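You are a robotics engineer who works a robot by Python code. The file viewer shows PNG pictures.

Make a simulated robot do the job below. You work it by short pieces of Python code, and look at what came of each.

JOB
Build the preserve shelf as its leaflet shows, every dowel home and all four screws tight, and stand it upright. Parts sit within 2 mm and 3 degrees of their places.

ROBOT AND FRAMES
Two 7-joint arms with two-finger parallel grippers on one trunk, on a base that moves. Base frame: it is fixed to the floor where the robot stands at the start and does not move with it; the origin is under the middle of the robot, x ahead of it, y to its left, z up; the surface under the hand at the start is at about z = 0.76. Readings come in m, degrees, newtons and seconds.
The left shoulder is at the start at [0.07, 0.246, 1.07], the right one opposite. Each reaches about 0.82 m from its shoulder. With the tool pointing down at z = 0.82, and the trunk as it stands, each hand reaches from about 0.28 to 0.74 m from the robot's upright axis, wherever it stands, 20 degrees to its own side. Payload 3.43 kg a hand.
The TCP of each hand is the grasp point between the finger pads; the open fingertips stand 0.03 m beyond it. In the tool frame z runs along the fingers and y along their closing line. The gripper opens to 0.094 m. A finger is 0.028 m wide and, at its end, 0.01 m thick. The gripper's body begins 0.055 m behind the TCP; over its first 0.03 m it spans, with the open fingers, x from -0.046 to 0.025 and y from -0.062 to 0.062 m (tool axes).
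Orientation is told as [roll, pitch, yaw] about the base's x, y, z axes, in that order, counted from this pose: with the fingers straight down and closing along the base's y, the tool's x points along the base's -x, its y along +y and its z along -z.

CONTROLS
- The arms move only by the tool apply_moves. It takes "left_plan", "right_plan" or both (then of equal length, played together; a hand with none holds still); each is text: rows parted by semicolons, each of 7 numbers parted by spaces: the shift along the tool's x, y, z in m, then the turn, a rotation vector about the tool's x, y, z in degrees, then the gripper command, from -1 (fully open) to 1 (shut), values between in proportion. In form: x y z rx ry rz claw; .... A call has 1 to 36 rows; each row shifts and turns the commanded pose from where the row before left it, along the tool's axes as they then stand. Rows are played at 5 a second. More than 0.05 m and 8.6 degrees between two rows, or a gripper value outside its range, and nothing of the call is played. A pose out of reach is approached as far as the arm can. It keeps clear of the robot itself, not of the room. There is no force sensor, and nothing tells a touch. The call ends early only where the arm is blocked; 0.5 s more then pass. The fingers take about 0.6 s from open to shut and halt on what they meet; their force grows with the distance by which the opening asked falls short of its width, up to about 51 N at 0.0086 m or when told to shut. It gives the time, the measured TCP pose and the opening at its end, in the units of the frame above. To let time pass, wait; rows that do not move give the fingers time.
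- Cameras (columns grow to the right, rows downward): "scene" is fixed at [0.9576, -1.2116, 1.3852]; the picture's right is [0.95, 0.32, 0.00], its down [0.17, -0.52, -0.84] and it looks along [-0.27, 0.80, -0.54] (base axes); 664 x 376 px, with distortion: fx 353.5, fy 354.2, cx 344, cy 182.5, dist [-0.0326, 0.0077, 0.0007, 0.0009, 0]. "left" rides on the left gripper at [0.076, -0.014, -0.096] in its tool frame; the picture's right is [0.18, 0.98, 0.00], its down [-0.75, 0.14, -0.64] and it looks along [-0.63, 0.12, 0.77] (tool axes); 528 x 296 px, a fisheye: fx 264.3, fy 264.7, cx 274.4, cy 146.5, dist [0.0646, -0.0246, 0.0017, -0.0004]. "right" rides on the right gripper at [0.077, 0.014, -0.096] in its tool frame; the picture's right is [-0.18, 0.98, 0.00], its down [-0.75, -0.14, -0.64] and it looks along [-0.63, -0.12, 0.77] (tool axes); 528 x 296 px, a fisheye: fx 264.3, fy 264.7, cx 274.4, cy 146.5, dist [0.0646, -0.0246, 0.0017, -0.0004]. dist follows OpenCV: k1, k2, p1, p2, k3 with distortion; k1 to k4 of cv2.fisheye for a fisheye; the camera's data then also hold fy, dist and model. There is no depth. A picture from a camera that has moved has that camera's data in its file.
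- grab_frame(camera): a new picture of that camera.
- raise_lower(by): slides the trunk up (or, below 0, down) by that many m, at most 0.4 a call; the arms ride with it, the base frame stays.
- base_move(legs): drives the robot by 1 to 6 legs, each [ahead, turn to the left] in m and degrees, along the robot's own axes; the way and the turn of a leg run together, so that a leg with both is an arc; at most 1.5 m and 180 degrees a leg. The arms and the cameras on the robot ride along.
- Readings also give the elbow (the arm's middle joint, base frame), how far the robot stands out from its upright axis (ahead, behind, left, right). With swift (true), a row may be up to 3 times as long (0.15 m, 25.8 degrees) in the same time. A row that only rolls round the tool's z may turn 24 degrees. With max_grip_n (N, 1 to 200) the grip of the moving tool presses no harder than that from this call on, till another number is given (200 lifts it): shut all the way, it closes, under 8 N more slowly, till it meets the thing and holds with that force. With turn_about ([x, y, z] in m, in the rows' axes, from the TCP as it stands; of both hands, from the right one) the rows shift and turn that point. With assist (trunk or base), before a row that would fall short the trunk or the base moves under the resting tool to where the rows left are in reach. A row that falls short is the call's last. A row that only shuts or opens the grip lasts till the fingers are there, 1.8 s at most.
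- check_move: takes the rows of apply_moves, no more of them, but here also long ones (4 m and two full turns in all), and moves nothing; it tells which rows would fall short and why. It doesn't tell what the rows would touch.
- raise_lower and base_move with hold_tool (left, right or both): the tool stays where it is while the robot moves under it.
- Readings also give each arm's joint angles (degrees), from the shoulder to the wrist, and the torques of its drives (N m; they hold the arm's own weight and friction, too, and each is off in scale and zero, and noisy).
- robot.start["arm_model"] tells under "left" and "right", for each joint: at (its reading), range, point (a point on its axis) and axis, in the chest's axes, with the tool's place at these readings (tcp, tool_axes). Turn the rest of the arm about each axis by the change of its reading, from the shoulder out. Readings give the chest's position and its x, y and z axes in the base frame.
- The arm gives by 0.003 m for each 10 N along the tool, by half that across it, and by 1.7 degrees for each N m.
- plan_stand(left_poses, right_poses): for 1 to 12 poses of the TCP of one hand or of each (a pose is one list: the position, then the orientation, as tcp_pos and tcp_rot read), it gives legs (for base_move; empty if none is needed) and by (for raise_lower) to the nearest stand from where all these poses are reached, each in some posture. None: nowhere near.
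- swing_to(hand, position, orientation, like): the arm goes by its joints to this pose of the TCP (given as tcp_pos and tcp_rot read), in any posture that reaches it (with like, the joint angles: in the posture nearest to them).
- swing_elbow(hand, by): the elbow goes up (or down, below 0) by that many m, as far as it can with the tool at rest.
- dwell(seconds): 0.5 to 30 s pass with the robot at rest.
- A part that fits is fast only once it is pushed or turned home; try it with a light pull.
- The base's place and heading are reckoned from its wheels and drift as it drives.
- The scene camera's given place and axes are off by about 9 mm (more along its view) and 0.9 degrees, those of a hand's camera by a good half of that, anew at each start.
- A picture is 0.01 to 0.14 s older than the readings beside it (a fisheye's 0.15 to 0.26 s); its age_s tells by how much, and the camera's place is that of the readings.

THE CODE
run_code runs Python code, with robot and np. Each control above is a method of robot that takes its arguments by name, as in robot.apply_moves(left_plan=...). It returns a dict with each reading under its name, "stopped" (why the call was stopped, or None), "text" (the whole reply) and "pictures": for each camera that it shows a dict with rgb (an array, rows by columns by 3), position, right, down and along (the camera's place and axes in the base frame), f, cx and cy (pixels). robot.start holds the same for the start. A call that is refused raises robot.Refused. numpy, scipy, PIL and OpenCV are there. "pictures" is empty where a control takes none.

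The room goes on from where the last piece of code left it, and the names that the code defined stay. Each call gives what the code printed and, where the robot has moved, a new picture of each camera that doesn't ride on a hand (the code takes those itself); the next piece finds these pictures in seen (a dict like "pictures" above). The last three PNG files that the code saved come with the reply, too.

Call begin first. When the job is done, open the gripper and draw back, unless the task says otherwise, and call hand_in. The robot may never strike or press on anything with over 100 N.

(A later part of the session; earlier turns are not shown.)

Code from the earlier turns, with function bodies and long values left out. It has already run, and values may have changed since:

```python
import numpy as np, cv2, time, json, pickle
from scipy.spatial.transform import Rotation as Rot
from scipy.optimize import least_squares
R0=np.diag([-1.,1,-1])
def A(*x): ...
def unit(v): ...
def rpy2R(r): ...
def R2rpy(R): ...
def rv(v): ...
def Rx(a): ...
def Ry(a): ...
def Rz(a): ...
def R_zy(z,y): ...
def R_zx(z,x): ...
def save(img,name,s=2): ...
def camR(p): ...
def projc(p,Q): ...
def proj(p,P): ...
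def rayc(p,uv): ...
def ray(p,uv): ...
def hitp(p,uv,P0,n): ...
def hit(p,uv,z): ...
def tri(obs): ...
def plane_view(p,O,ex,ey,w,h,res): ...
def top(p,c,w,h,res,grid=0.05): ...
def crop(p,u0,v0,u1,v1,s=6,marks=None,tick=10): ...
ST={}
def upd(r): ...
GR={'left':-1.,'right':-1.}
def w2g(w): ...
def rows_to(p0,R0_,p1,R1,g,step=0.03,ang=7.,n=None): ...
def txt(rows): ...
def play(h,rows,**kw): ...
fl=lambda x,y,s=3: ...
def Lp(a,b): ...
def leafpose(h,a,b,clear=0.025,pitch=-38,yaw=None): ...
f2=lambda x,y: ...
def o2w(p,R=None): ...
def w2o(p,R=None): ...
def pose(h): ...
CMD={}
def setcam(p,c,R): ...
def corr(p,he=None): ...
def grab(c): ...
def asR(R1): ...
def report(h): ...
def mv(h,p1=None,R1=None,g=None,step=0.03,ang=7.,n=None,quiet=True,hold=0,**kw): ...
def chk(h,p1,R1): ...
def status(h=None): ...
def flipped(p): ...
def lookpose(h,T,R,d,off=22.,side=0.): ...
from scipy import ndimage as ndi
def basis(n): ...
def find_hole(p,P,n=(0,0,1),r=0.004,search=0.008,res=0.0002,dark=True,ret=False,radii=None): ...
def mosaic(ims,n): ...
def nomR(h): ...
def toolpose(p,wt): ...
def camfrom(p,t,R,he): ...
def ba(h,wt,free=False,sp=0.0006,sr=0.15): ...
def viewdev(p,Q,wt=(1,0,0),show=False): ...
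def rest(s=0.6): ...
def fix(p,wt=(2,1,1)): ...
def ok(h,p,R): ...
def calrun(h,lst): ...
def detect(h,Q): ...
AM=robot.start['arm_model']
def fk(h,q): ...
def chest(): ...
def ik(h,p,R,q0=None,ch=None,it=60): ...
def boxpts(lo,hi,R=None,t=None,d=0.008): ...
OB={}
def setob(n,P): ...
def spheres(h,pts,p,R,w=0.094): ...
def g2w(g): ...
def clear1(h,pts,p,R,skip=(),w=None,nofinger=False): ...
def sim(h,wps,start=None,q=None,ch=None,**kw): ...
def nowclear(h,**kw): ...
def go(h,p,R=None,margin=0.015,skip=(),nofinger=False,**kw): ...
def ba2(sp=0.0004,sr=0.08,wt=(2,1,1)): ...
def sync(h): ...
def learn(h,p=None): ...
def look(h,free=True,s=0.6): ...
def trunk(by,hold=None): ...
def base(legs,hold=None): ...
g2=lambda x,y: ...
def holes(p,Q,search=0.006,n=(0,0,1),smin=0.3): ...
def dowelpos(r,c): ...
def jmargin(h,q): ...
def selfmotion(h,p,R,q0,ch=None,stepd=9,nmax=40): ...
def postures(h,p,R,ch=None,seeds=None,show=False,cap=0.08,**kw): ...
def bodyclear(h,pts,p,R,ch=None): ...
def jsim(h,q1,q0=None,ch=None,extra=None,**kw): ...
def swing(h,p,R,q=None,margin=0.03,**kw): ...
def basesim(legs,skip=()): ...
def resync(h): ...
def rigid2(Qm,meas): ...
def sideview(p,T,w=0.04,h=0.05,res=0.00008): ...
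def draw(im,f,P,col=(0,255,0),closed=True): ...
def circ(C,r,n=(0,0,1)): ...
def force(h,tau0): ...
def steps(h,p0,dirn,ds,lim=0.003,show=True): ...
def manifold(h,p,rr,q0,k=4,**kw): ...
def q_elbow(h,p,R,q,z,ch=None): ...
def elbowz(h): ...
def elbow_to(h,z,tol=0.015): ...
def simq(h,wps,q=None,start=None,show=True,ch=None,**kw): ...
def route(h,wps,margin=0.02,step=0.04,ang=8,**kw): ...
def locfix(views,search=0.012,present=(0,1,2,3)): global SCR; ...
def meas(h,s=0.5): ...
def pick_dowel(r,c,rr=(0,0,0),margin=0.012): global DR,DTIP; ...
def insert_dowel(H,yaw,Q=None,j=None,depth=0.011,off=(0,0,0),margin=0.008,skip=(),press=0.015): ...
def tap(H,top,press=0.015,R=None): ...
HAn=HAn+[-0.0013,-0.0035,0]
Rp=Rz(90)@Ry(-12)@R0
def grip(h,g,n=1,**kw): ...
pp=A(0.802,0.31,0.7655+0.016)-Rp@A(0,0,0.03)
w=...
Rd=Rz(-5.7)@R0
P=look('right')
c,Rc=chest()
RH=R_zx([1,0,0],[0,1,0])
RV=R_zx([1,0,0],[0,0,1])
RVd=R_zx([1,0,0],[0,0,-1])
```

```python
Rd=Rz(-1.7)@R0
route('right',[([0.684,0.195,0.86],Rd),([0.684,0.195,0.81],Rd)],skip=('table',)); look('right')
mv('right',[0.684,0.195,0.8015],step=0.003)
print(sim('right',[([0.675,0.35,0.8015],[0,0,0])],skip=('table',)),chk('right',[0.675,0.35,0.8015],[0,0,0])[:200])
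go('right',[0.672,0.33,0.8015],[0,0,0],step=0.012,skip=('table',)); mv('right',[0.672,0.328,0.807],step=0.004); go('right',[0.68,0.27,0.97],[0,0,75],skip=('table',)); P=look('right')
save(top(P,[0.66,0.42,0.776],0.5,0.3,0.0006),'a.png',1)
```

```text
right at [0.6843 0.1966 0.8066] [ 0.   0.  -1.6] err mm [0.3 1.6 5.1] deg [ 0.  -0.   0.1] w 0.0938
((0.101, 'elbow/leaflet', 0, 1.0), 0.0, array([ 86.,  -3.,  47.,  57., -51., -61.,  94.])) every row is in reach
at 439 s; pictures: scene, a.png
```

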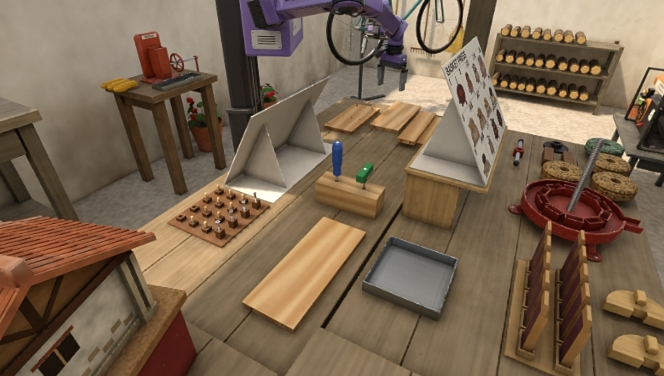

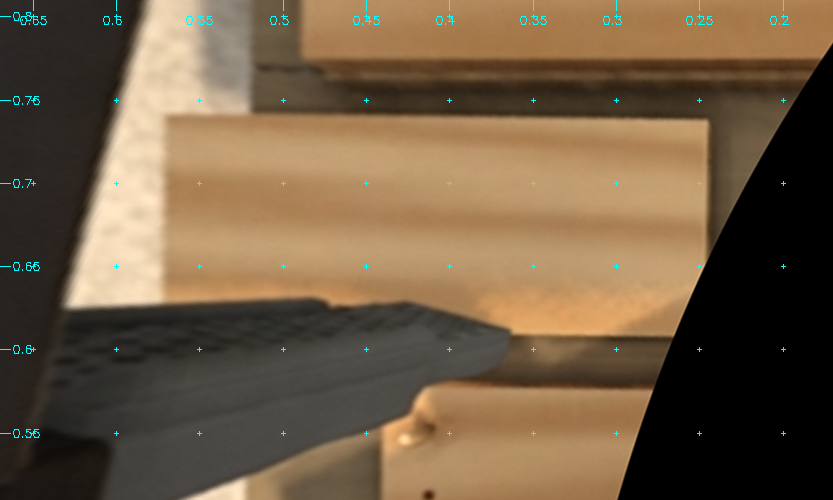

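```python
Rp=Rz(90)@Ry(-18)@R0; tp=lambda y,z=0.7665: A(0.673,y,z)-Rp@A(0,0,0.03)
go('right',tp(0.205,0.83),Rp,g=w2g(0.07),skip=('table',)); go('right',tp(0.215),Rp,step=0.015,skip=('table',))
go('right',tp(0.331),Rp,step=0.008,skip=('table',)); mv('right',tp(0.32)); go('right',tp(0.30,0.85),Rp,skip=('table',))
go('right',[0.70,0.22,1.0],[0,0,70],g=-1,skip=('table',)); elbow_to('right',1.31)
go('left',[0.58,0.55,1.0],[0,-20,-20]); P=look('left')
save(top(P,[0.66,0.5,0.776],0.5,0.3,0.0006),'a.png',1); status()
```

```text
left [0.5798 0.5498 1.    ] [ -0.3 -20.4 -19.8] w 0.0942 q [99.6, 58.6, 69.9, 107.1, -71.4, -66.9, 22.1] el [0.2073 0.6774 1.2505]
right [0.6987 0.2199 1.0002] [-0.1 -0.2 70. ] w 0.0935 q [111.0, 33.6, 57.4, 99.0, -52.2, -79.9, 34.3] el [ 0.6261 -0.0808  1.3094]
chest [0.1801 0.1381 1.2325] base [0.1978, 0.1089, 15.8]
at 452 s; pictures: scene, a.png
```

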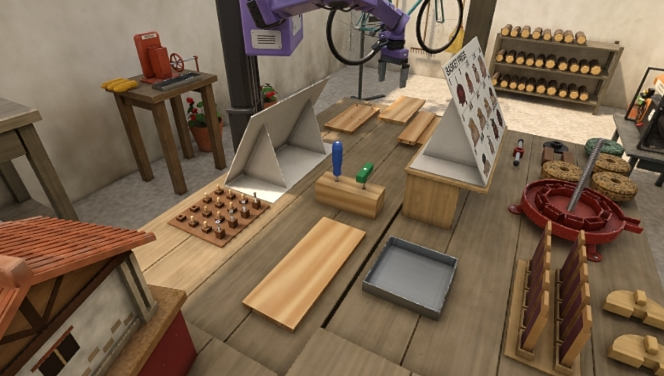

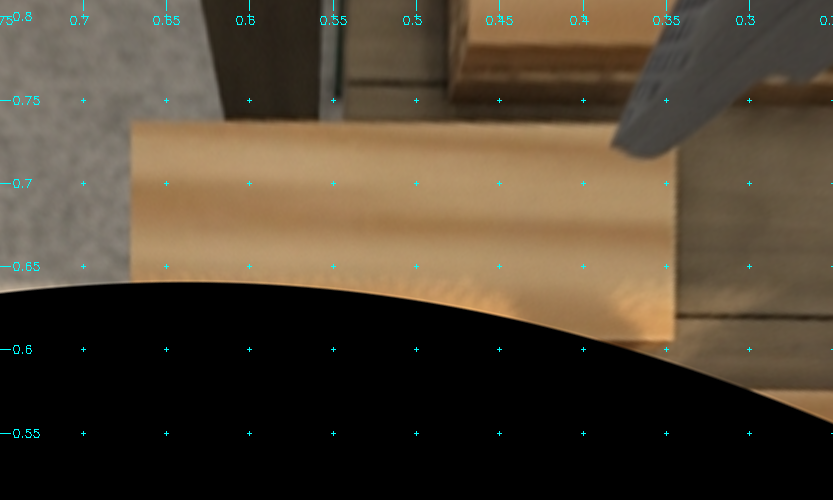

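```python
ppre=A(0.53,0.63,0.86)
q,e,pts=ik('left',ppre,RH,[35,55,110,90,60,-40,65]); print(np.round(q),e); manifold('left',ppre,RH,q,skip=('other',))
q=ik('left',ppre,RH,[40,55,95,90,60,-40,65])[0]; print(np.round(q),jsim('left',q))
w=[([0.56,0.602,0.768],RH),([0.648,0.602,0.768],RH),([0.648,0.61,0.85],RH),([0.64,0.62,1.0],RH),([0.62,0.56,1.09],Rx(45)@RH),([0.60,0.45,1.09],RV),([0.59,0.40,1.03],RV)]
simq('left',w,q=q,start=(ppre,RH),skip=('other',))
```

```text
[ 18.  63. 114.  90.  81. -48.  93.] 2.131677224014418e-05
    [  88.   29.    4.   90.  161. -108.  121.] jm 3 cl 0.060 body/table el [0.31 0.62 1.19]
    [ 80.  50.  28.  90. 130. -85. 103.] jm 34 cl 0.060 body/table el [0.23 0.66 1.17]
    [ 58.  63.  63.  90. 107. -66.  94.] jm 54 cl 0.060 body/table el [0.16 0.67 1.14]
    [ 28.  65. 101.  90.  88. -52.  92.] jm 46 cl 0.060 body/table el [0.11 0.65 1.1 ]
    [  2.  58. 137.  90.  63. -39.  97.] jm 10 cl 0.060 body/table el [0.07 0.62 1.06]
[ 26.  65. 104.  90.  87. -52.  92.] (0.06, 'body/table', np.float64(1.0))
[0.56  0.602 0.768] (0.01, 'fore/table', 0, 1.0) 0.0 [ 26.  45. 101.  65.  82. -58. 100.]  el [0.16 0.6  1.03]
[0.648 0.602 0.768] (0.009, 'fore/table', 0, 0.25) 0.0001 [ 35.  30.  98.  45.  77. -54. 107.]  el [0.24 0.56 1.02]
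[0.648 0.61  0.85 ] (0.012, 'body/table', 0, 0.25) 0.0 [ 36.  45. 103.  72.  83. -42.  91.]  el [0.19 0.62 1.06]
[0.64 0.62 1.  ] (0.058, 'body/table', 0, 0.14) 0.0 [ 39.  63. 113. 100. 105. -26.  65.]  el [0.14 0.66 1.12]
[0.62 0.56 1.09] (0.192, 'body/table', 0, 0.17) 0.0001 [ 54.  72. 103. 121. 145. -33. -11.]  el [0.12 0.68 1.17]
[0.6  0.45 1.09] (0.223, 'finger/post', 0, 0.17) 0.0 [ 62.  63.  90. 132. 160. -56. -62.]  el [0.17 0.67 1.16]
[0.59 0.4  1.03] (0.22, 'fore/table', 0, 1.0) 0.0 [ 53.  54.  86. 128. 152. -66. -58.]  el [0.2  0.65 1.11]
at 452 s; pictures: none, as the robot has not moved
```

```python
RH10=Rz(-10)@RH; zt=RH10[:,2]; pg=A(0.644,0.600,0.768)
swing('left',pg-0.12*zt+[0,0.01,0.09],RH10,q=[40,60,90,90,90,-55,90])
go('left',pg-0.085*zt,RH10,g=w2g(0.06),margin=0.01); P=look('left'); status('left')
im=crop(P,0,0,528,296,2.5,marks=proj(P,[[0.606,0.672,0.776],[0.606,0.672,0.76],[0.736,0.672,0.776],[0.606,0.541,0.76],[0.606,0.60,0.776]]),tick=0); save(im,'a.png',1)
```

```text
left [0.5601 0.6141 0.7677] [  90.     0.2 -100. ] w 0.0599 q [38.6, 44.7, 81.7, 57.4, 81.4, -67.2, 115.9] el [0.1978 0.6158 1.0523]
chest [0.1811 0.1389 1.2299] base [0.1978, 0.1089, 15.8]
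at 458 s; pictures: scene, a.png
```

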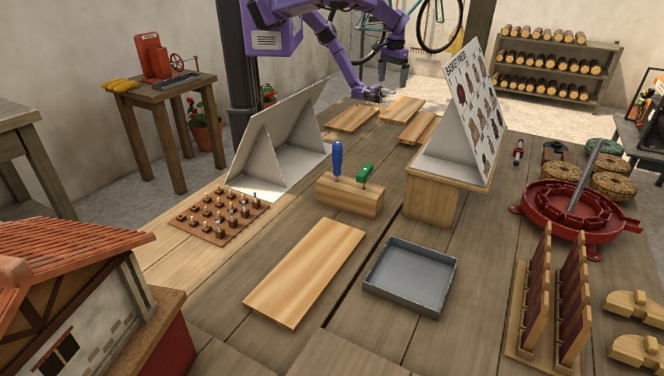

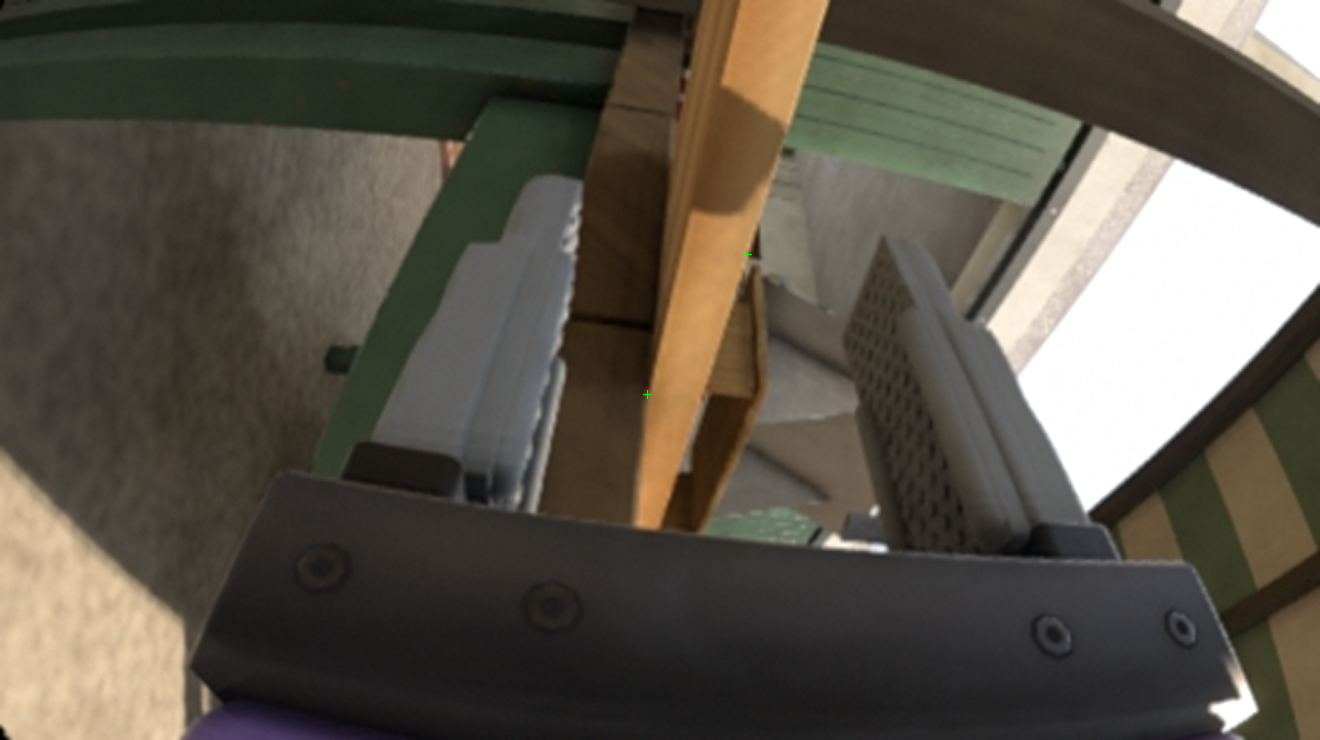

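```python
go('left',pg,RH10,margin=0.008,step=0.012); P0=look('left'); print(grip('left',1,2)); rest(); report('left')
tg,Rg_=meas('left')
BRD={}
BRD['left']=(Rg_.T@(A(0.671,0.508,0.768)-CMD['left'][0]),CMD['left'][1].T@Rz(-0.3))
mv('left',pg+[0,0.005,0.04],step=0.008); P=look('left',free=False); report('left')
save(mosaic([P0['rgb'],P['rgb']],2),'a.png',1.5)
```

```text
0.0201
left at [0.6432 0.6002 0.7687] [  90.1    0.1 -100.2] err mm [-0.8  0.1  0.6] deg [ 0.1 -0.1 -0.2] w 0.0201
left at [0.6445 0.6041 0.8056] [  89.9    0.2 -100. ] err mm [ 0.5 -0.9 -2.4] deg [0.2 0.1 0. ] w 0.0201
at 465 s; pictures: scene, a.png
```

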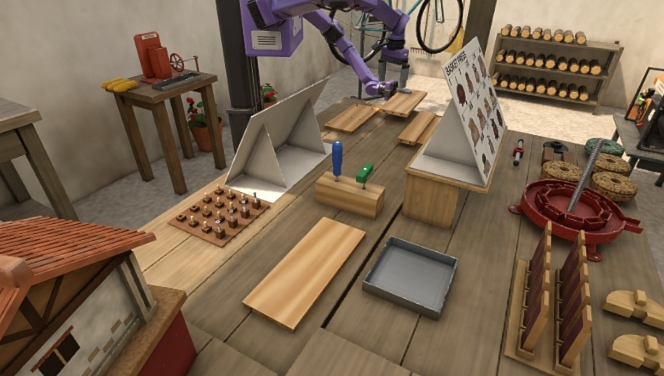

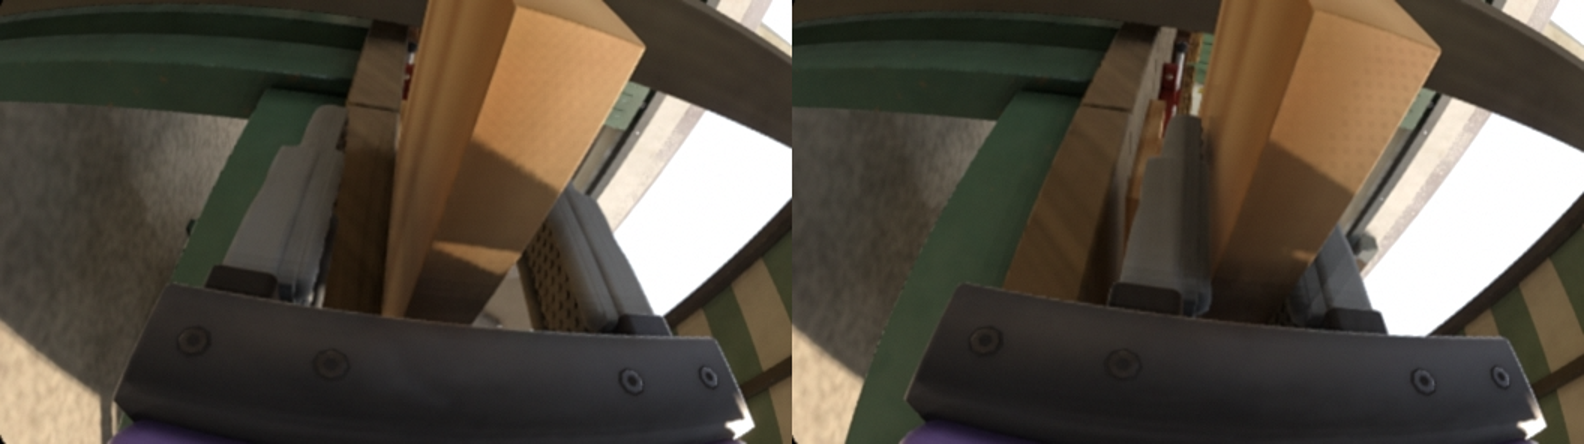

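```python
for uv in[(515/1.5,1),(643/1.5,45/1.5),(487/1.5,148/1.5),(585/1.5,150/1.5)]: print(hitp(P0,uv,[0.606,0,0],[1,0,0]))
go('right',[0.70,0.30,1.0],[0,-25,95],skip=('table',),margin=0.02); PR=look('right')
mv('left',pg+[0,0.0,0.10],step=0.015); PR=look('right'); save(flipped(PR),'a.png',2.5)
```

```text
[0.606  0.6726 0.7592]
[0.606  0.6724 0.7739]
[0.606  0.6547 0.7619]
[0.606  0.6575 0.774 ]
at 470 s; pictures: scene, a.png
```

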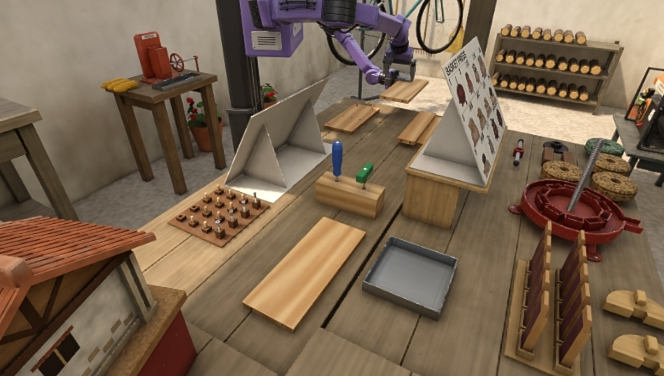

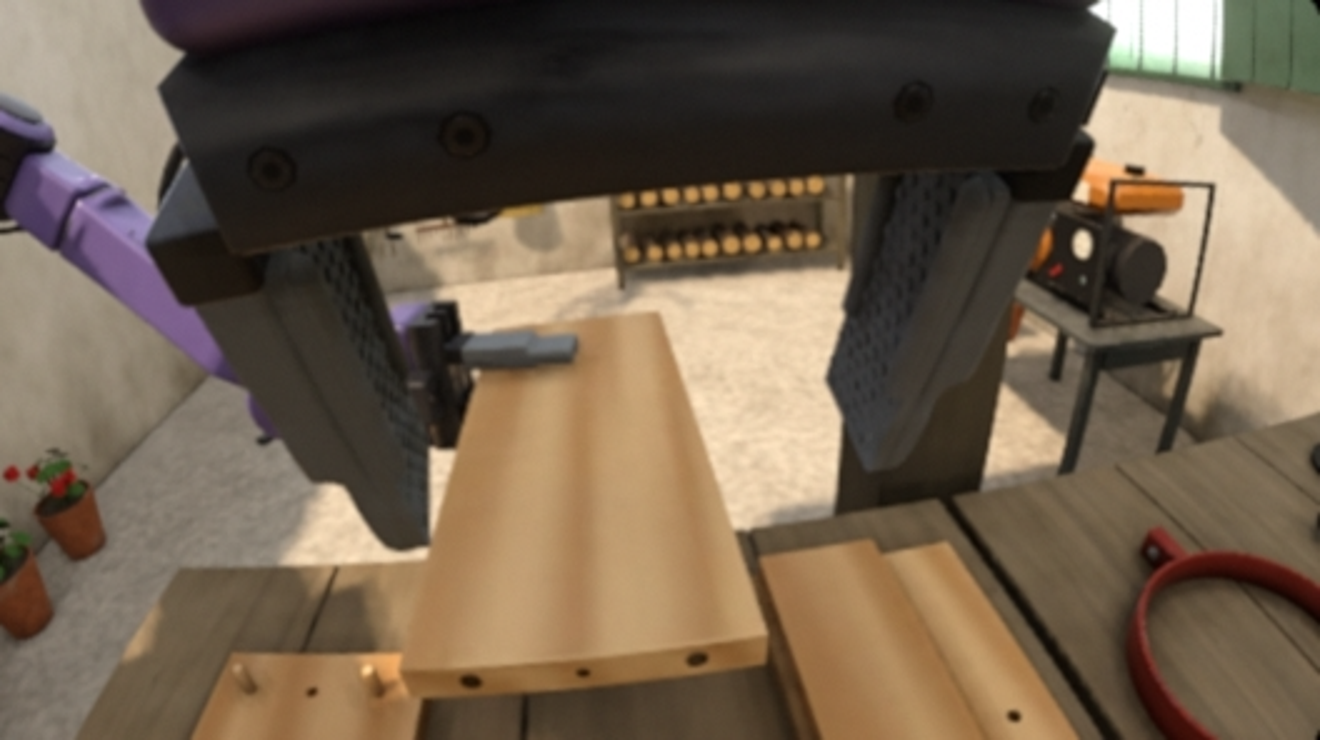

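```python
go('right',[0.66,0.18,1.02],[0,0,60],skip=('table',))
RV10=Rx(90)@RH10
w=[([0.64,0.64,1.0],RH10),([0.63,0.62,1.07],Rx(45)@RH10),([0.60,0.58,1.08],RV10)]
print(simq('left',w)); route('left',w,step=0.025,ang=5); status('left')
setob('sideA',boxpts([0.447,0.14,0.76],[0.58,0.445,0.776]))
route('right',[([0.55,0.28,0.95],[0,0,45],1.33)],skip=('table',)); P=look('right'); hh=holes(P,HAn,0.006); print({j:np.round((v-HAn[j])*1000,1) for j,v in hh.items()})
w=[([0.512,0.29,0.86],[0,0,20]),([0.512,0.29,0.802],[0,0,20]),([0.617,0.29,0.802],[0,0,20])]
simq('right',w,skip=('table','sideA'))
```

```text
[0.64 0.64 1.  ] (0.078, 'body/table', 0, 0.17) 0.0 [ 65.  65.  83.  92.  78. -34. 105.]  el [0.16 0.68 1.17]
[0.63 0.62 1.07] (0.201, 'finger/post', 0, 0.17) 0.0001 [ 69.  74.  91. 109. 108. -12.  22.]  el [0.12 0.68 1.19]
[0.6  0.58 1.08] (0.214, 'finger/post', 0, 0.17) 0.0001 [ 95.  77.  63. 124. 159. -29. -59.]  el [0.11 0.68 1.23]
((0.078, 'body/table', 0, 0.17), 0.0001, np.float64(5.422355470400163))
left [0.5995 0.5805 1.0785] [   3.    80.1 -176.9] w 0.0201 q [98.2, 77.0, 60.3, 123.9, 158.6, -28.8, -58.3] el [0.1138 0.6831 1.2275]
chest [0.1803 0.138  1.2297] base [0.1978, 0.1089, 15.8]
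{1: array([0.6, 0.3, 0. ]), 3: array([0.2, 0.2, 0. ])}
[0.512 0.29  0.86 ] (0.148, 'fore/leaflet', 0, 1.0) 0.0 [104.   3.  47. 106. -71. -54. 113.]  el [0.6  0.06 1.28]
[0.512 0.29  0.802] (0.125, 'fore/leaflet', 0, 1.0) 0.0 [ 96.  -0.  43.  99. -77. -50. 113.]  el [0.6  0.08 1.24]
[0.617 0.29  0.802] (0.123, 'fore/leaflet', 0, 0.4) 0.0 [ 92.   8.  45.  85. -68. -54.  91.]  el [0.62 0.04 1.22]
at 482 s; pictures: scene
```

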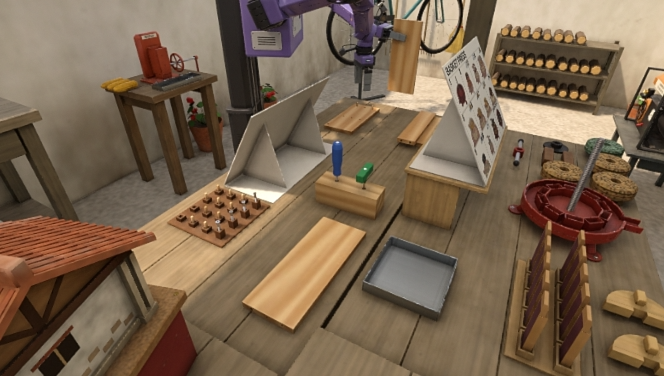

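```python
route('right',[([0.512,0.292,0.86],[0,0,10]),([0.512,0.292,0.81],[0,0,10])],skip=('table','sideA')); look('right')
mv('right',[0.512,0.292,0.8015],step=0.003); go('right',[0.620,0.292,0.8015],step=0.008,skip=('table','sideA')); mv('right',[0.619,0.291,0.807],step=0.004)
del OB['sideA']
go('right',[0.62,0.26,0.95],[0,0,75],skip=('table',)); P=look('right')
HAg=HAn+[0.104,0,0]; hh=holes(P,HAg,0.009); print({j:np.round((v-HAg[j])*1000,1) for j,v in hh.items()})
lib15 = r'''
class Box:
    def __init__(s,size,c,R,holes=None): s.h=A(size)/2; s.c=A(c); s.R=A(R); s.holes=holes or []
    def w(s,P): return A(P)@s.R.T+s.c
    def l(s,P): return (A(P)-s.c)@s.R
    def moved(s,x): return Box(s.h*2,s.c+A(x[:3])*1e-3,rv(x[3:6])@s.R,s.holes)
    def tf(s,t,R): return Box(s.h*2,t+R@s.c,R@s.R,s.holes)
    def inv(s,t,R): return Box(s.h*2,R.T@(s.c-t),R.T@s.R,s.holes)
    def pts(s): return boxpts(-s.h,s.h,s.R,s.c)
    def __repr__(s): return 'Box c=%s mm R=%s'%(np.round(s.c*1e3,1),np.round(Rot.from_matrix(s.R).as_euler('xyz',degrees=True),2))
def occluded(C,P,B,shr=0.):
    o=B.l(C); d=B.l(P)-o; d=np.where(np.abs(d)<1e-12,1e-12,d); h=B.h-shr
    t1=(-h-o)/d; t2=(h-o)/d; tn=np.minimum(t1,t2).max(1); tx=np.maximum(t1,t2).min(1)
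    return (tn<tx)&(tn<0.995)&(tx>0)
def handboxes(t,R,w,own=False):
    L=[Box([0.034,0.024,0.068],[0,s*(w/2+0.009),-0.022],np.eye(3)) for s in(1,-1)]+[Box([0.032,0.015,0.024],[0,s*(w/2+0.005),0.021],np.eye(3)) for s in(1,-1)]
    L+=[Box([0.076,0.135,0.085],[-0.009,0,-0.094],np.eye(3))]
    if not own: L+=[Box([0.1,0.1,0.12],[0,0,-0.19],np.eye(3)),Box([0.06,0.07,0.07],[0.07,0,-0.11],np.eye(3))]
    return [b.tf(t,R) for b in L]
def stamp(p):
    "note both hands' places in the picture"
    h=p['cam']; o='left' if h=='right' else 'right'
    p['occ']=handboxes(*p['tool'],p['w'],True)+handboxes(*pose(o),ST[o+'_width']); p['other']=pose(o); return p
def edgepts(p,B,others=(),ds=0.004,end=0.004,graze=0.12):
    C=p['position']; o=B.l(C); Pl=[]; Tl=[]; ID=[]
    for ax in range(3):
        a,b=[i for i in range(3) if i!=ax]
        for sa in(1,-1):
            for sb in(1,-1):
                s=np.arange(-B.h[ax]+end,B.h[ax]-end+1e-9,ds if B.h[ax]>0.02 else ds/2); P=np.zeros((len(s),3)); P[:,ax]=s; P[:,a]=sa*B.h[a]; P[:,b]=sb*B.h[b]
                V=o-P; V/=np.linalg.norm(V,axis=1)[:,None]; fa=V[:,a]*sa; fb=V[:,b]*sb
                m=((fa>graze)|(fb>graze))
                dist=np.linalg.norm(o-P,axis=1)
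                for f,i in((fa,b),(fb,a)): m&=~((f>0)&(f*2*B.h[i]/dist*264<3.0))
                T=np.zeros_like(P); T[:,ax]=1; Pl.append(P[m]); Tl.append(T[m]); ID+=[ax*4+(sa>0)*2+(sb>0)]*m.sum()
    Pl=np.vstack(Pl); Tl=np.vstack(Tl); ID=np.array(ID); Pw=B.w(Pl); uv=proj(p,Pw)
    m=(uv[:,0]>8)&(uv[:,0]<p['rgb'].shape[1]-9)&(uv[:,1]>6)&(uv[:,1]<p['rgb'].shape[0]-7)
    for O in p.get('occ',[]): m&=~occluded(C,Pw,O)
    for O in others: m&=~occluded(C,Pw,O,0.0006)
    return Pl[m],Tl[m],ID[m]
def edgemeas(p,B,others=(),rng=4,thr=2.5,**kw):
    Pl,Tl,ID=edgepts(p,B,others,**kw)
    if not len(Pl): return Pl,np.zeros((0,2)),np.zeros((0,2)),np.zeros(0),ID
    uv=proj(p,B.w(Pl)); T=proj(p,B.w(Pl+Tl*0.001))-uv; T/=np.linalg.norm(T,axis=1)[:,None]; N=np.c_[-T[:,1],T[:,0]]
    if 'lin' not in p: p['lin']=[ndi.spline_filter(((p['rgb'][...,k]/255.)**1.5*255).astype(np.float32)) for k in range(3)]
    s=np.arange(-rng-1,rng+1.01,0.25); G=0
    for k in range(3):
        pr=0
        for tt in(-1.,0,1.):
            Q=uv[:,None]+N[:,None]*s[None,:,None]+T[:,None]*tt; pr=pr+ndi.map_coordinates(p['lin'][k],[Q[...,1],Q[...,0]],order=3,prefilter=False,mode='nearest')/3
        G=G+ndi.gaussian_filter1d(pr,2,axis=1,order=1)**2
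    G=np.sqrt(G)*4; Gw=G*np.exp(-0.5*(s/(rng*0.9))**2); Gw[:,:4]=0; Gw[:,-4:]=0
    pk=(G>=np.roll(G,1,1))&(G>=np.roll(G,-1,1)); Gw=Gw*pk; i=np.clip(Gw.argmax(1),1,len(s)-2); r=np.arange(len(i))
    a,b,c=G[r,i-1],G[r,i],G[r,i+1]; off=s[i]+0.25*np.clip(0.5*(a-c)/(a-2*b+c-1e-9),-1,1); m=(b>thr)&(Gw.max(1)>0)
    return Pl[m],(uv+N*off[:,None])[m],N[m],np.clip(b[m]/12,0.3,1),ID[m]
def fitbox(pics,B,others=(),sig=(3,3,3,2,2,2),rngs=(6,3,2),sel=None,pr=True,useholes=True,**kw):
    B0=B; x=np.zeros(6); sig=A(sig)
    for rng in rngs:
        Bc=B0.moved(x); M=[]; HM=[]
        for p in pics:
            m=edgemeas(p,Bc,others,rng,**kw)
            if sel is not None: k=sel(m[0],m[4]); m=tuple(a[k] for a in m)
            M.append(m)
            for Pl,nl,r in (B.holes if useholes else []):
                Pw=Bc.w(Pl); n=Bc.R@A(nl); v=unit(p['position']-Pw)
                if v@n<0.35 or any(occluded(p['position'],Pw[None]+d,O)[0] for O in list(p.get('occ',[]))+list(others) for d in np.array(basis(n)+tuple(-b for b in basis(n)))*0.005+n*0.001): continue
                o=find_hole(p,Pw,n=n,r=r,search=0.0009*rng)
                if o and o['s']>0.25 and o['e']<0.0003 and 0.7*r<o['r']<1.15*r: HM.append((p,Pl,o['uv']))
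        def res(x):
            Bx=B0.moved(x); out=[x/sig]
            for p,(Pl,uv,N,w,_) in zip(pics,M):
                if len(Pl): out.append(((proj(p,Bx.w(Pl))-uv)*N).sum(1)*w/0.4)
            for p,Pl,uv in HM: out.append((proj(p,Bx.w(Pl))-uv)/0.12)
            return np.concatenate(out)
        s=least_squares(res,x,loss='cauchy',f_scale=max(1,rng/2)); x=s.x
    n=sum(len(m[0]) for m in M); sd=np.sqrt(np.diag(np.linalg.inv(s.jac.T@s.jac)))
    if pr: print('fit dx',np.round(x,2),'sd',np.round(sd,2),'n',n,'holes',len(HM),'med %.2f'%(np.median(np.abs(s.fun[6:6+n]))*0.4 if n else -1))
    Bn=B0.moved(x); Bn.M=M; return Bn
def overlay(p,Bs,s=2.5,win=None,meas=None):
    u0,v0,u1,v1=win or (0,0,p['rgb'].shape[1],p['rgb'].shape[0]); im=cv2.resize(np.ascontiguousarray(p['rgb'][v0:v1,u0:u1]),None,fx=s,fy=s,interpolation=cv2.INTER_CUBIC)
    f=lambda uv: np.round(((uv-[u0,v0]+.5)*s-.5)*16).astype(int)
    for k,B in enumerate(Bs):
        Pl,_,_=edgepts(p,B,[o for o in Bs if o is not B],ds=0.004,end=0.0,graze=0)
        if len(Pl):
            for a in f(proj(p,B.w(Pl))): cv2.circle(im,(int(a[0]),int(a[1])),14,[(0,255,0),(0,255,255),(255,0,255),(0,0,255),(255,255,0)][k%5],-1,cv2.LINE_AA,4)
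    if meas is not None:
        for a in f(meas): cv2.circle(im,(int(a[0]),int(a[1])),12,(255,0,0),-1,cv2.LINE_AA,4)
    return im
def upright(p,im):
    "turn a picture so that world up is roughly up"
    u=camR(p).T@A(0,0,1.); u=u[:2] if np.hypot(*u[:2])>0.15 else A(0,1)
    k=int(round(np.degrees(np.arctan2(u[0],-u[1]))/90))%4; return np.ascontiguousarray(np.rot90(im,k))
def lk(h,**kw): return stamp(look(h,**kw))
'''
open('lib15.py','w').write(lib15); exec(lib15)
HAn=rigid2(HAg,hh)
# side A: local x = depth (rail side negative), y = length (bottom end positive), z = inner face up
HL=A([[0.04,0.122,.008],[0,0.122,.008],[-0.04,0.122,.008],[0.04,-0.018,.008],[0,-0.018,.008],[-0.04,-0.018,.008],[-0.057,-0.092,.008],[-0.057,-0.128,.008]])
ey=unit(HAn[1]-HAn[4]); Ra=R_zy([0,0,1],ey)
SA=Box([0.13,0.30,0.016],HAn[4]-Ra@HL[4],Ra,[(HL[j],(0,0,1),0.004 if j not in(1,4) else 0.0036) for j in(1,3,4,5,6,7)])
stamp(P); SA=fitbox([P],SA,sig=(3,3,.3,.05,.05,2)); print(SA)
save(upright(P,overlay(P,[SA],meas=SA.M[0][1])),'a.png',1)
```

```text
right at [0.512  0.293  0.8065] [ 0.  -0.2 10.3] err mm [0. 1. 5.] deg [ 0.1 -0.2  0.3] w 0.0932
right at [0.6176 0.2936 0.8061] [ 0.   0.  10.1] err mm [-2.4  1.6  4.6] deg [0.  0.  0.1] w 0.0932
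{1: array([-5.8,  0.2,  0. ]), 3: array([-9.7, -0.2,  0. ]), 4: array([-9.5,  1. ,  0. ]), 5: array([-9.5,  2.1,  0. ])}
fit dx [-0.01  0.15 -0.09 -0.2   0.   -0.03] sd [0.06 0.11 0.21 0.09 0.05 0.05] n 100 holes 4 med 0.05
Box c=[606.  292.5 768.1] mm R=[-0.2  -0.   -2.45]
at 493 s; pictures: scene, a.png
```

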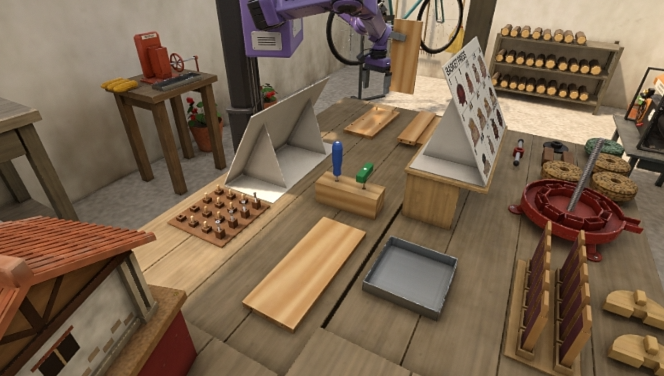

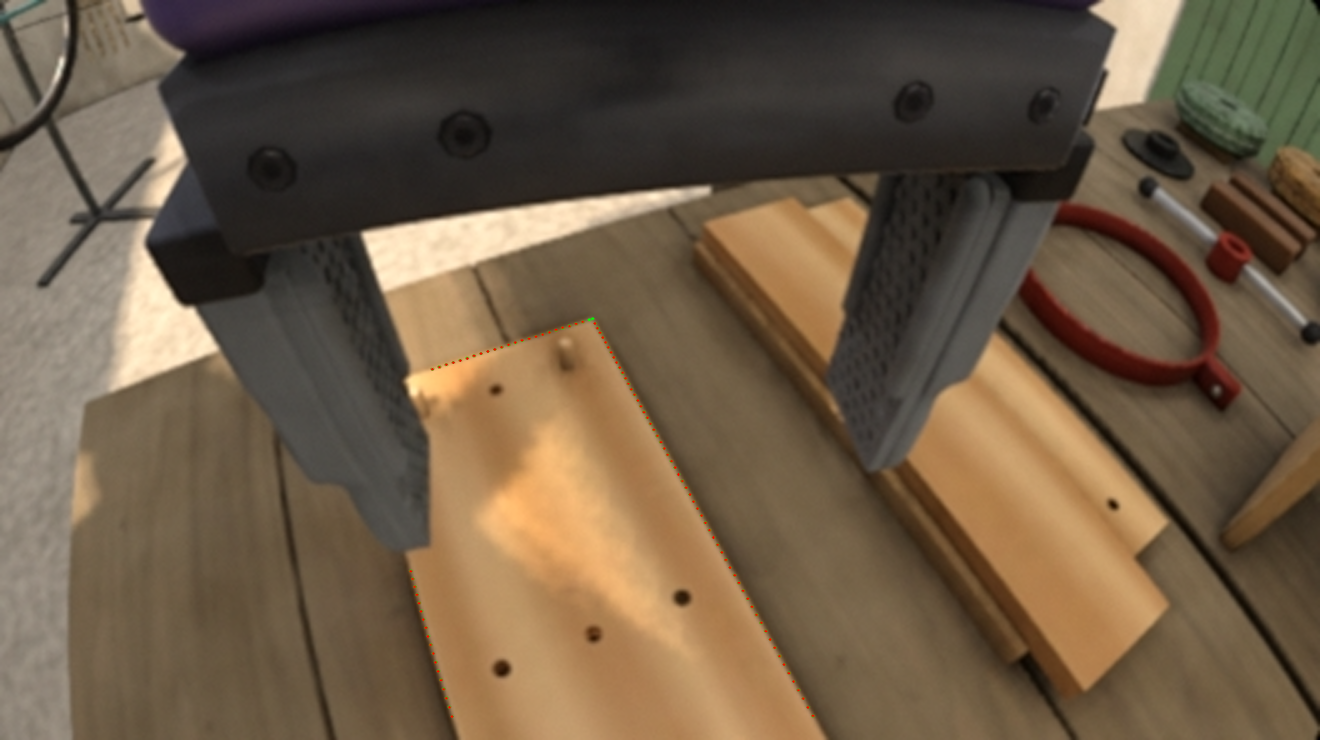

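```python
EH=lambda: [(A(x,s*0.164,0),(0,s,0),0.004 if x else 0.0026) for s in(1,-1) for x in(0.04,0,-0.04)]
B1h=Box([0.13,0.328,0.016],*BRD['left'],EH())   # in the left tool's frame
def toolfor(Bh,Bw):
    R=Bw.R@Bh.R.T; return Bw.c-R@Bh.c,R
def board_target(SA,y,dz): return Box([0.13,0.328,0.016],SA.w([0,y,0.172])+[0,0,dz],SA.R@Rx(90),EH())
SA=Box(SA.h*2,[SA.c[0],SA.c[1],0.768],Rz(np.degrees(np.arctan2(SA.R[1,0],SA.R[0,0]))),SA.holes)
T=board_target(SA,0.122,0.045); p,R=toolfor(B1h,T); print(p,R2rpy(R))
go('right',[0.66,0.18,1.0],[0,0,75],skip=('table',))
print(simq('left',[(p+[0,0.08,0.01],R),(p,R)])); route('left',[(p+[0,0.08,0.01],R),(p,R)],step=0.02)
setob('board',T.pts())
Tl=SA.w([0,0.122,0.04])
for rr,d,off in[([0,-25,90],0.27,16),([0,-25,135],0.25,16),([0,-25,150],0.25,16),([0,-25,60],0.27,16)]:
    p,R=lookpose('right',Tl,rr,d,off); print(rr,p,sim('right',[(p,R)],skip=('table',)))
```

```text
[0.5835 0.4154 1.0768] [ -0.066   80.2824 177.4785]
[0.583 0.495 1.087] (0.22, 'body/other body', 0, 1.0) 0.0001 [129.  57.  25. 135. 163. -53. -35.]  el [0.18 0.67 1.32]
[0.583 0.415 1.077] (0.151, 'body/other body', 0, 1.0) 0.0196 [ 70.  63.  79. 136. 163. -56. -62.]  el [0.18 0.68 1.17]
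((0.151, 'body/other body', 0, 1.0), 0.0196, np.float64(1.0))
Traceback (most recent call last):
  File "code70", line 10, in <module>
    print(simq('left',[(p+[0,0.08,0.01],R),(p,R)])); route('left',[(p+[0,0.08,0.01],R),(p,R)],step=0.02)
                                                     ~~~~~^^^^^^^^^^^^^^^^^^^^^^^^^^^^^^^^^^^^^^^^^^^^^^
RuntimeError: left hand would fall short: row 1 (row 1: joint 5 at its end (1 is at the shoulder); short by 0.076 m and 0.0 degrees; another posture of the arm reaches the last pose; with assist the robot looks for a place from which the rows are in reach)
at 496 s; pictures: scene
```

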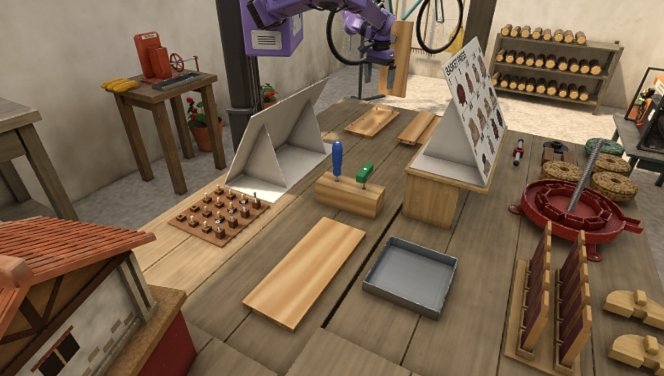

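```python
status('left'); p,R=toolfor(B1h,T)
manifold('left',*CMD['left'],ST['left_joint angles'],k=6); print()
manifold('left',p,R,[50,58,95,136,150,-56,-70],k=6)
```

```text
left [0.5835 0.4963 1.0865] [  0.8  80.4 178.2] w 0.0201 q [124.0, 62.5, 31.0, 134.7, 163.4, -49.6, -41.9] el [0.1683 0.6751 1.2938]
chest [0.1801 0.1379 1.2304] base [0.1978, 0.1089, 15.8]
    [128.  59.  26. 135. 163. -52. -37.] jm 1 cl 0.219 body/other body el [0.18 0.67 1.31]
at 496 s; pictures: none, as the robot has not moved
```

```python
def fullmanifold(h,p,R,q0,k=10,ch=None):
    rg=AM[h]['range']; old=[list(r) for r in rg]
    for i in(4,6): rg[i][0]-=120; rg[i][1]+=120
    try: L=selfmotion(h,A(p),asR(R),A(q0),ch)
    finally:
        for i in range(7): rg[i][:]=old[i]
    for q,pts in L[::max(1,len(L)//k)]: print('   ',np.round(q),'el',np.round(pts[3],2))
fullmanifold('left',*CMD['left'],ST['left_joint angles']); print()
fullmanifold('left',p,R,ST['left_joint angles']); print()
fullmanifold('left',p-[0,0,0.045],R,ST['left_joint angles'])
```

```text
[  19.   66.  142.  135.  186.  -36. -104.] el [0.1  0.65 1.11]
    [ 34.  72. 126. 135. 180. -37. -92.] el [0.1  0.67 1.14]
    [ 51.  74. 108. 135. 176. -38. -82.] el [0.11 0.67 1.17]
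    [ 69.  75.  89. 135. 172. -40. -75.] el [0.12 0.68 1.19]
    [ 87.  74.  71. 135. 170. -41. -67.] el [0.13 0.68 1.21]
    [104.  71.  53. 135. 167. -44. -58.] el [0.14 0.68 1.24]
    [120.  65.  36. 135. 164. -48. -47.] el [0.16 0.68 1.28]
    [131.  55.  22. 135. 163. -54. -31.] el [0.19 0.66 1.33]
    [138.  40.  13. 135. 164. -63. -14.] el [0.22 0.63 1.38]
    [142.  24.   7. 135. 168. -72.   4.] el [0.27 0.57 1.42]
    [143.   8.   2. 135. 174. -82.  21.] el [0.31 0.51 1.44]
    [143.  -9.  -2. 135. 182. -90.  38.] el [0.34 0.43 1.44]

    [  11.   46.  142.  138.  186.  -50. -118.] el [0.12 0.59 1.02]
    [  24.   54.  129.  138.  182.  -52. -102.] el [0.14 0.63 1.07]
    [ 40.  60. 113. 138. 179. -55. -89.] el [0.15 0.66 1.11]
    [ 58.  62.  96. 138. 178. -58. -78.] el [0.17 0.67 1.15]
    [ 75.  62.  79. 138. 177. -60. -68.] el [0.19 0.68 1.18]
    [ 93.  58.  61. 138. 177. -64. -57.] el [0.21 0.68 1.22]
    [108.  52.  46. 138. 178. -68. -44.] el [0.23 0.67 1.27]
    [121.  41.  33. 138. 180. -74. -29.] el [0.26 0.64 1.33]
    [131.  26.  24. 138. 184. -80. -12.] el [0.29 0.59 1.38]
    [137.  10.  18. 138. 189. -85.   6.] el [0.32 0.52 1.42]
    [142.  -7.  14. 138. 196. -90.  24.] el [0.34 0.43 1.44]

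    [   2.   41.  145.  133.  178.  -41. -123.] el [0.1  0.57 1.  ]
    [  13.   50.  133.  133.  172.  -45. -105.] el [0.12 0.61 1.04]
    [ 28.  56. 118. 133. 168. -49. -90.] el [0.14 0.64 1.08]
    [ 44.  60. 101. 133. 167. -54. -78.] el [0.16 0.66 1.11]
    [ 62.  60.  84. 133. 167. -58. -67.] el [0.18 0.67 1.15]
    [ 79.  58.  67. 133. 167. -63. -57.] el [0.21 0.67 1.18]
    [ 95.  52.  51. 133. 169. -68. -45.] el [0.23 0.67 1.23]
    [108.  43.  37. 133. 173. -75. -31.] el [0.27 0.65 1.28]
    [118.  30.  27. 133. 179. -83. -15.] el [0.31 0.61 1.33]
    [125.  14.  19. 133. 187. -90.   2.] el [0.34 0.55 1.37]
    [130.  -2.  14. 133. 195. -96.  19.] el [0.37 0.47 1.39]
    [ 134.  -19.   10.  133.  204. -100.   36.] el [0.38 0.39 1.4 ]
at 496 s; pictures: none, as the robot has not moved
```

```python
def fkw(h,q):
    c,Rc=chest(); t,R,pts,_=fk(h,q); return c+Rc@t,Rc@R
def heldsim(h,q1,Bh,q0=None,skip=()):
    q0=A(ST[h+'_joint angles'] if q0 is None else q0); best=(9,''); P=boxpts(-Bh.h,Bh.h,Bh.R,Bh.c,d=0.02) if isinstance(Bh,Box) else Bh
    for s in np.linspace(0,1,25):
        t,R=fkw(h,q0+(q1-q0)*s); Q=P@R.T+t
        for k,Tr in OB.items():
            if k in skip: continue
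            d=Tr.query(Q)[0].min()
            if d<best[0]: best=(round(float(d),3),k,round(s,2))
    return best
del OB['board']
go('left',[0.60,0.66,1.12],RV10,step=0.025); status('left')
for yaw in(-10,-20,-25,-30):
  for pit in(0,10,-10):
    R=Rz(yaw)@Ry(pit)@RV10; wr=A(0.41,0.66,1.15); p=wr+0.19*R[:,2]; q,e,_=ik('left',p,R); print(yaw,pit,np.round(p,3),np.round(q),round(e,4))
```

```text
Traceback (most recent call last):
  File "code73", line 13, in <module>
    del OB['board']
        ~~^^^^^^^^^
KeyError: 'board'
at 496 s; pictures: none, as the robot has not moved
```

```python
OB.pop('board',None)
go('left',[0.60,0.66,1.12],RV10,step=0.025); status('left')
for yaw in(20,10,0,-10):
  for pit in(0,10,20):
    R=Rz(yaw)@Ry(pit)@RV10; wr=A(0.41,0.66,1.15); p=wr+0.19*R[:,2]; q,e,_=ik('left',p,R); print(yaw,pit,np.round(p,3),np.round(q),round(e,4))
```

```text
left [0.6014 0.6606 1.1202] [ -0.2  80.  180. ] w 0.0201 q [133.2, 77.2, 29.9, 114.9, 137.1, -14.9, -36.7] el [0.098  0.6778 1.265 ]
chest [0.1801 0.1378 1.2304] base [0.1978, 0.1089, 15.8]
20 0 [0.586 0.724 1.117] [149.  59.   4. 115. 163. -41. -26.] 0.0001
20 10 [0.578 0.721 1.085] [149.  41.  -4. 115. 163. -39.  -9.] 0.0001
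20 20 [0.565 0.716 1.055] [148.  36.  -7. 115. 163. -31.  -8.] 0.0
10 0 [0.594 0.692 1.117] [140.  74.  20. 115. 155. -25. -44.] 0.0
10 10 [0.586 0.691 1.085] [147.  65.   9. 115. 163. -22. -44.] 0.0
10 20 [0.572 0.689 1.055] [149.  53.   1. 115. 163. -19. -35.] 0.0
0 0 [0.597 0.66  1.117] [132.  78.  30. 115. 135. -14. -36.] 0.0
0 10 [0.589 0.66  1.085] [143.  71.  16. 115. 151. -11. -47.] 0.0
0 20 [0.575 0.66  1.055] [148.  62.   7. 115. 158.  -8. -48.] 0.0
-10 0 [0.594 0.628 1.117] [116.  82.  49. 115.  71.  -7.  19.] 0.0001
-10 10 [0.586 0.629 1.085] [128.  79.  35. 115. 128.   3. -41.] 0.0
-10 20 [0.572 0.631 1.055] [145.  69.  13. 115. 142.   3. -48.] 0.0
at 498 s; pictures: scene
```

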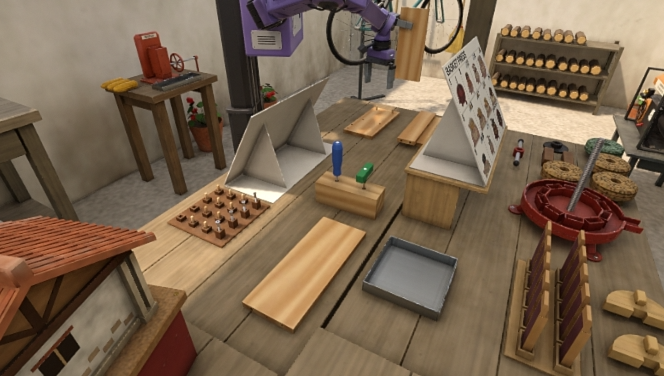

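```python
p0,Ra=CMD['left']; q=ik('left',p0,Ra,[110,82,55,115,-50,15,130])[0]; print(np.round(q),jsim('left',q),heldsim('left',q,B1h))
swing('left',p0,Ra,q=q); status('left')
p,R=toolfor(B1h,T); w=[(p+[0,0.10,0.02],R,1.17),(p,R)]
print(simq('left',w))
```

```text
[116.  81.  50. 115. -37.  11. 121.] (0.239, 'finger/post', np.float64(0.16)) (0.093, 'table', np.float64(0.5))
swing None [116.  81.  50. 115. -37.  11. 121.] [108.4, 82.1, 57.4, 114.7, 151.3, -10.1, -58.4]
left at [0.6013 0.6604 1.1189] [ -0.2  80.1 179.6] err mm [ 1.3  0.4 -1.1] deg [ 0.  -0.1 -0.2] w 0.0201
left [0.6013 0.6604 1.1189] [ -0.2  80.1 179.6] w 0.0201 q [108.4, 82.1, 57.4, 114.7, 151.3, -10.1, -58.4] el [0.0898 0.6764 1.2372]
chest [0.1801 0.1379 1.2308] base [0.1978, 0.1089, 15.8]
[0.583 0.515 1.097] (0.238, 'body/other body', 0, 1.0) 0.0001 [122.  70.  36. 134. 163. -41. -50.] [122.  70.  36. 134. 163. -41. -50.] el [0.14 0.68 1.27]
[0.583 0.415 1.077] (0.151, 'body/other body', 0, 1.0) 0.0198 [ 73.  63.  76. 136. 163. -56. -61.]  el [0.18 0.68 1.18]
((0.151, 'body/other body', 0, 1.0), 0.0198, np.float64(1.0))
at 505 s; pictures: scene
```

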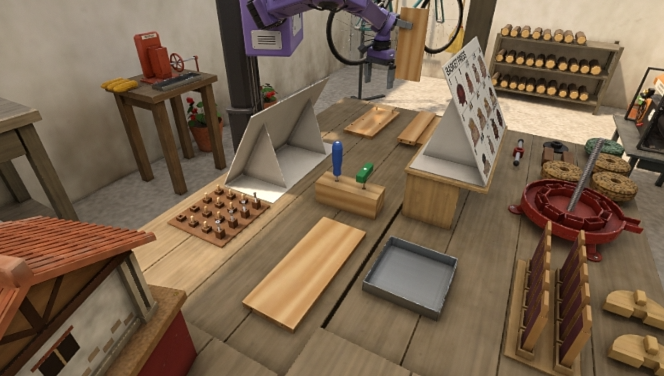

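```python
ph=A(0.59,0.50,1.15); fullmanifold('left',ph,R,ST['left_joint angles'],k=5)
q=ik('left',ph,R,[90,72,68,135,10,45,110])[0]; print(np.round(q),jsim('left',q),heldsim('left',q,B1h))
```

```text
[156. -18.  -5. 137. 177. -83.  50.] el [0.31 0.37 1.47]
    [156.  21.   5. 137. 166. -62.   8.] el [0.23 0.54 1.47]
    [146.  55.  20. 137. 171. -45. -37.] el [0.16 0.65 1.36]
    [115.  74.  54. 137. 185. -40. -71.] el [0.13 0.68 1.26]
    [ 74.  76.  97. 137. 193. -39. -88.] el [0.12 0.68 1.21]
    [  33.   70.  139.  137.  204.  -41. -108.] el [0.11 0.67 1.14]
[101.  76.  69. 137. -12.  39.  82.] (0.221, 'body+0.03', np.float64(1.0)) (0.055, 'table', np.float64(0.62))
at 505 s; pictures: none, as the robot has not moved
```

```python
go('left',[0.60,0.66,1.16],RV10); ph=A(0.60,0.52,1.19)
q=ik('left',ph,R,[101,76,69,137,-12,39,82])[0]; print(np.round(q),jsim('left',q),heldsim('left',q,B1h))
swing('left',ph,R,q=q); status('left')
w=[(p+[0,0.06,0.04],R),(p,R)]; print(simq('left',w))
```

```text
[108.  76.  69. 134.   3.  35.  74.] (0.237, 'finger/post', np.float64(0.08)) (0.107, 'table', np.float64(0.62))
Traceback (most recent call last):
  File "code77", line 4, in <module>
    swing('left',ph,R,q=q); status('left')
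    ~~~~~^^^^^^^^^^^^^^^^^
Refused: it found no way there; nothing moved
at 506 s; pictures: scene
```

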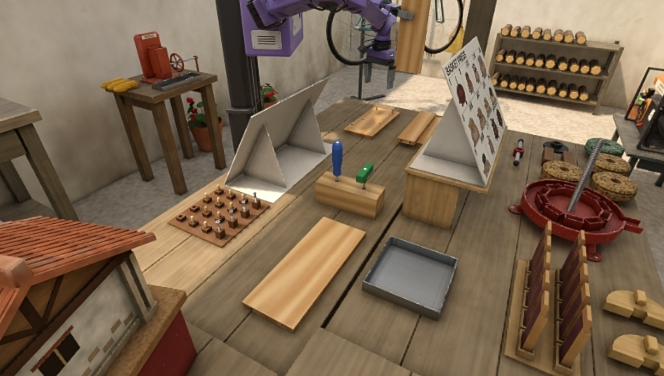

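```python
status('left'); q0=A(ST['left_joint angles']); s57=q0[4]+q0[6]
def rowsfor(h,wps,step=0.03,ang=6):
    rows=[]; cur=CMD[h]
    for w in wps:
        rows+=rows_to(*cur,A(w[0]),asR(w[1]),GR[h],step,ang); cur=(A(w[0]),asR(w[1]))
    return rows
def chkpath(h,wps): return robot.check_move(**{h+'_plan':txt(rowsfor(h,wps,1,170))})['text']
WP=[]
for j5,j6 in[(130,-20),(90,-20),(50,-20),(10,-20),(10,0.1),(10,25)]:
    q=q0.copy(); q[4]=j5; q[5]=j6; q[6]=s57-j5; t,Rr=fkw('left',q); WP.append((t,Rr)); print(np.round(t,3),np.round(Rr[:,2],2),'low end',np.round(B1h.tf(t,Rr).w([0,-0.164,0]),3))
WP+=[(A(0.60,0.54,1.15),R),(p,R)]
simq('left',WP); print(chkpath('left',WP))
```

```text
left [0.601  0.6613 1.1592] [  0.   80.1 179.8] w 0.0201 q [138.9, 79.7, 31.3, 115.9, 165.2, -8.8, -66.9] el [0.0862 0.6772 1.2625]
chest [0.1801 0.1381 1.2308] base [0.1978, 0.1089, 15.8]
[0.602 0.667 1.2  ] [1.   0.03 0.04] low end [0.681 0.691 0.956]
[0.599 0.629 1.208] [ 0.98 -0.17  0.08] low end [0.691 0.631 0.967]
[0.591 0.596 1.19 ] [ 0.94 -0.35 -0.01] low end [0.658 0.584 0.942]
[0.581 0.582 1.156] [ 0.89 -0.42 -0.2 ] low end [0.601 0.576 0.899]
[0.596 0.637 1.151] [ 0.97 -0.13 -0.22] low end [0.608 0.611 0.896]
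[0.589 0.706 1.138] [ 0.93  0.24 -0.29] low end [0.601 0.653 0.887]
[0.602 0.667 1.2  ] (0.237, 'finger/post', 0, 1.0) 0.0001 [117.  83.  56. 116. 135. -16. -42.]  el [0.08 0.68 1.24]
[0.599 0.629 1.208] (0.238, 'finger/post', 0, 0.5) 0.0001 [110.  84.  62. 116.  82. -14.  10.]  el [0.08 0.68 1.24]
[0.591 0.596 1.19 ] (0.244, 'finger/post', 0, 0.5) 0.0001 [123.  83.  49. 116.  38. -18.  57.]  el [0.08 0.68 1.25]
[0.581 0.582 1.156] (0.253, 'finger/post', 0, 0.5) 0.0001 [140.  79.  30. 116.  11. -20.  87.]  el [0.09 0.67 1.27]
[0.596 0.637 1.151] (0.242, 'finger/post', 0, 1.0) 0.0001 [139.  80.  31. 116.  11.   0.  87.]  el [0.08 0.67 1.26]
[0.589 0.706 1.138] (0.244, 'finger/post', 0, 0.25) 0.0 [140.  79.  30. 116.  10.  25.  89.]  el [0.09 0.67 1.27]
[0.6  0.54 1.15] (0.239, 'finger/post', 0, 1.0) 0.0 [128.  73.  41. 131. -19.  31.  99.]  el [0.12 0.68 1.28]
[0.583 0.415 1.077] (0.151, 'body/other body', 0, 1.0) 0.0 [108.  52.  46. 138. -40.  68.  98.]  el [0.23 0.67 1.27]
every row is in reach
at 506 s; pictures: scene
```

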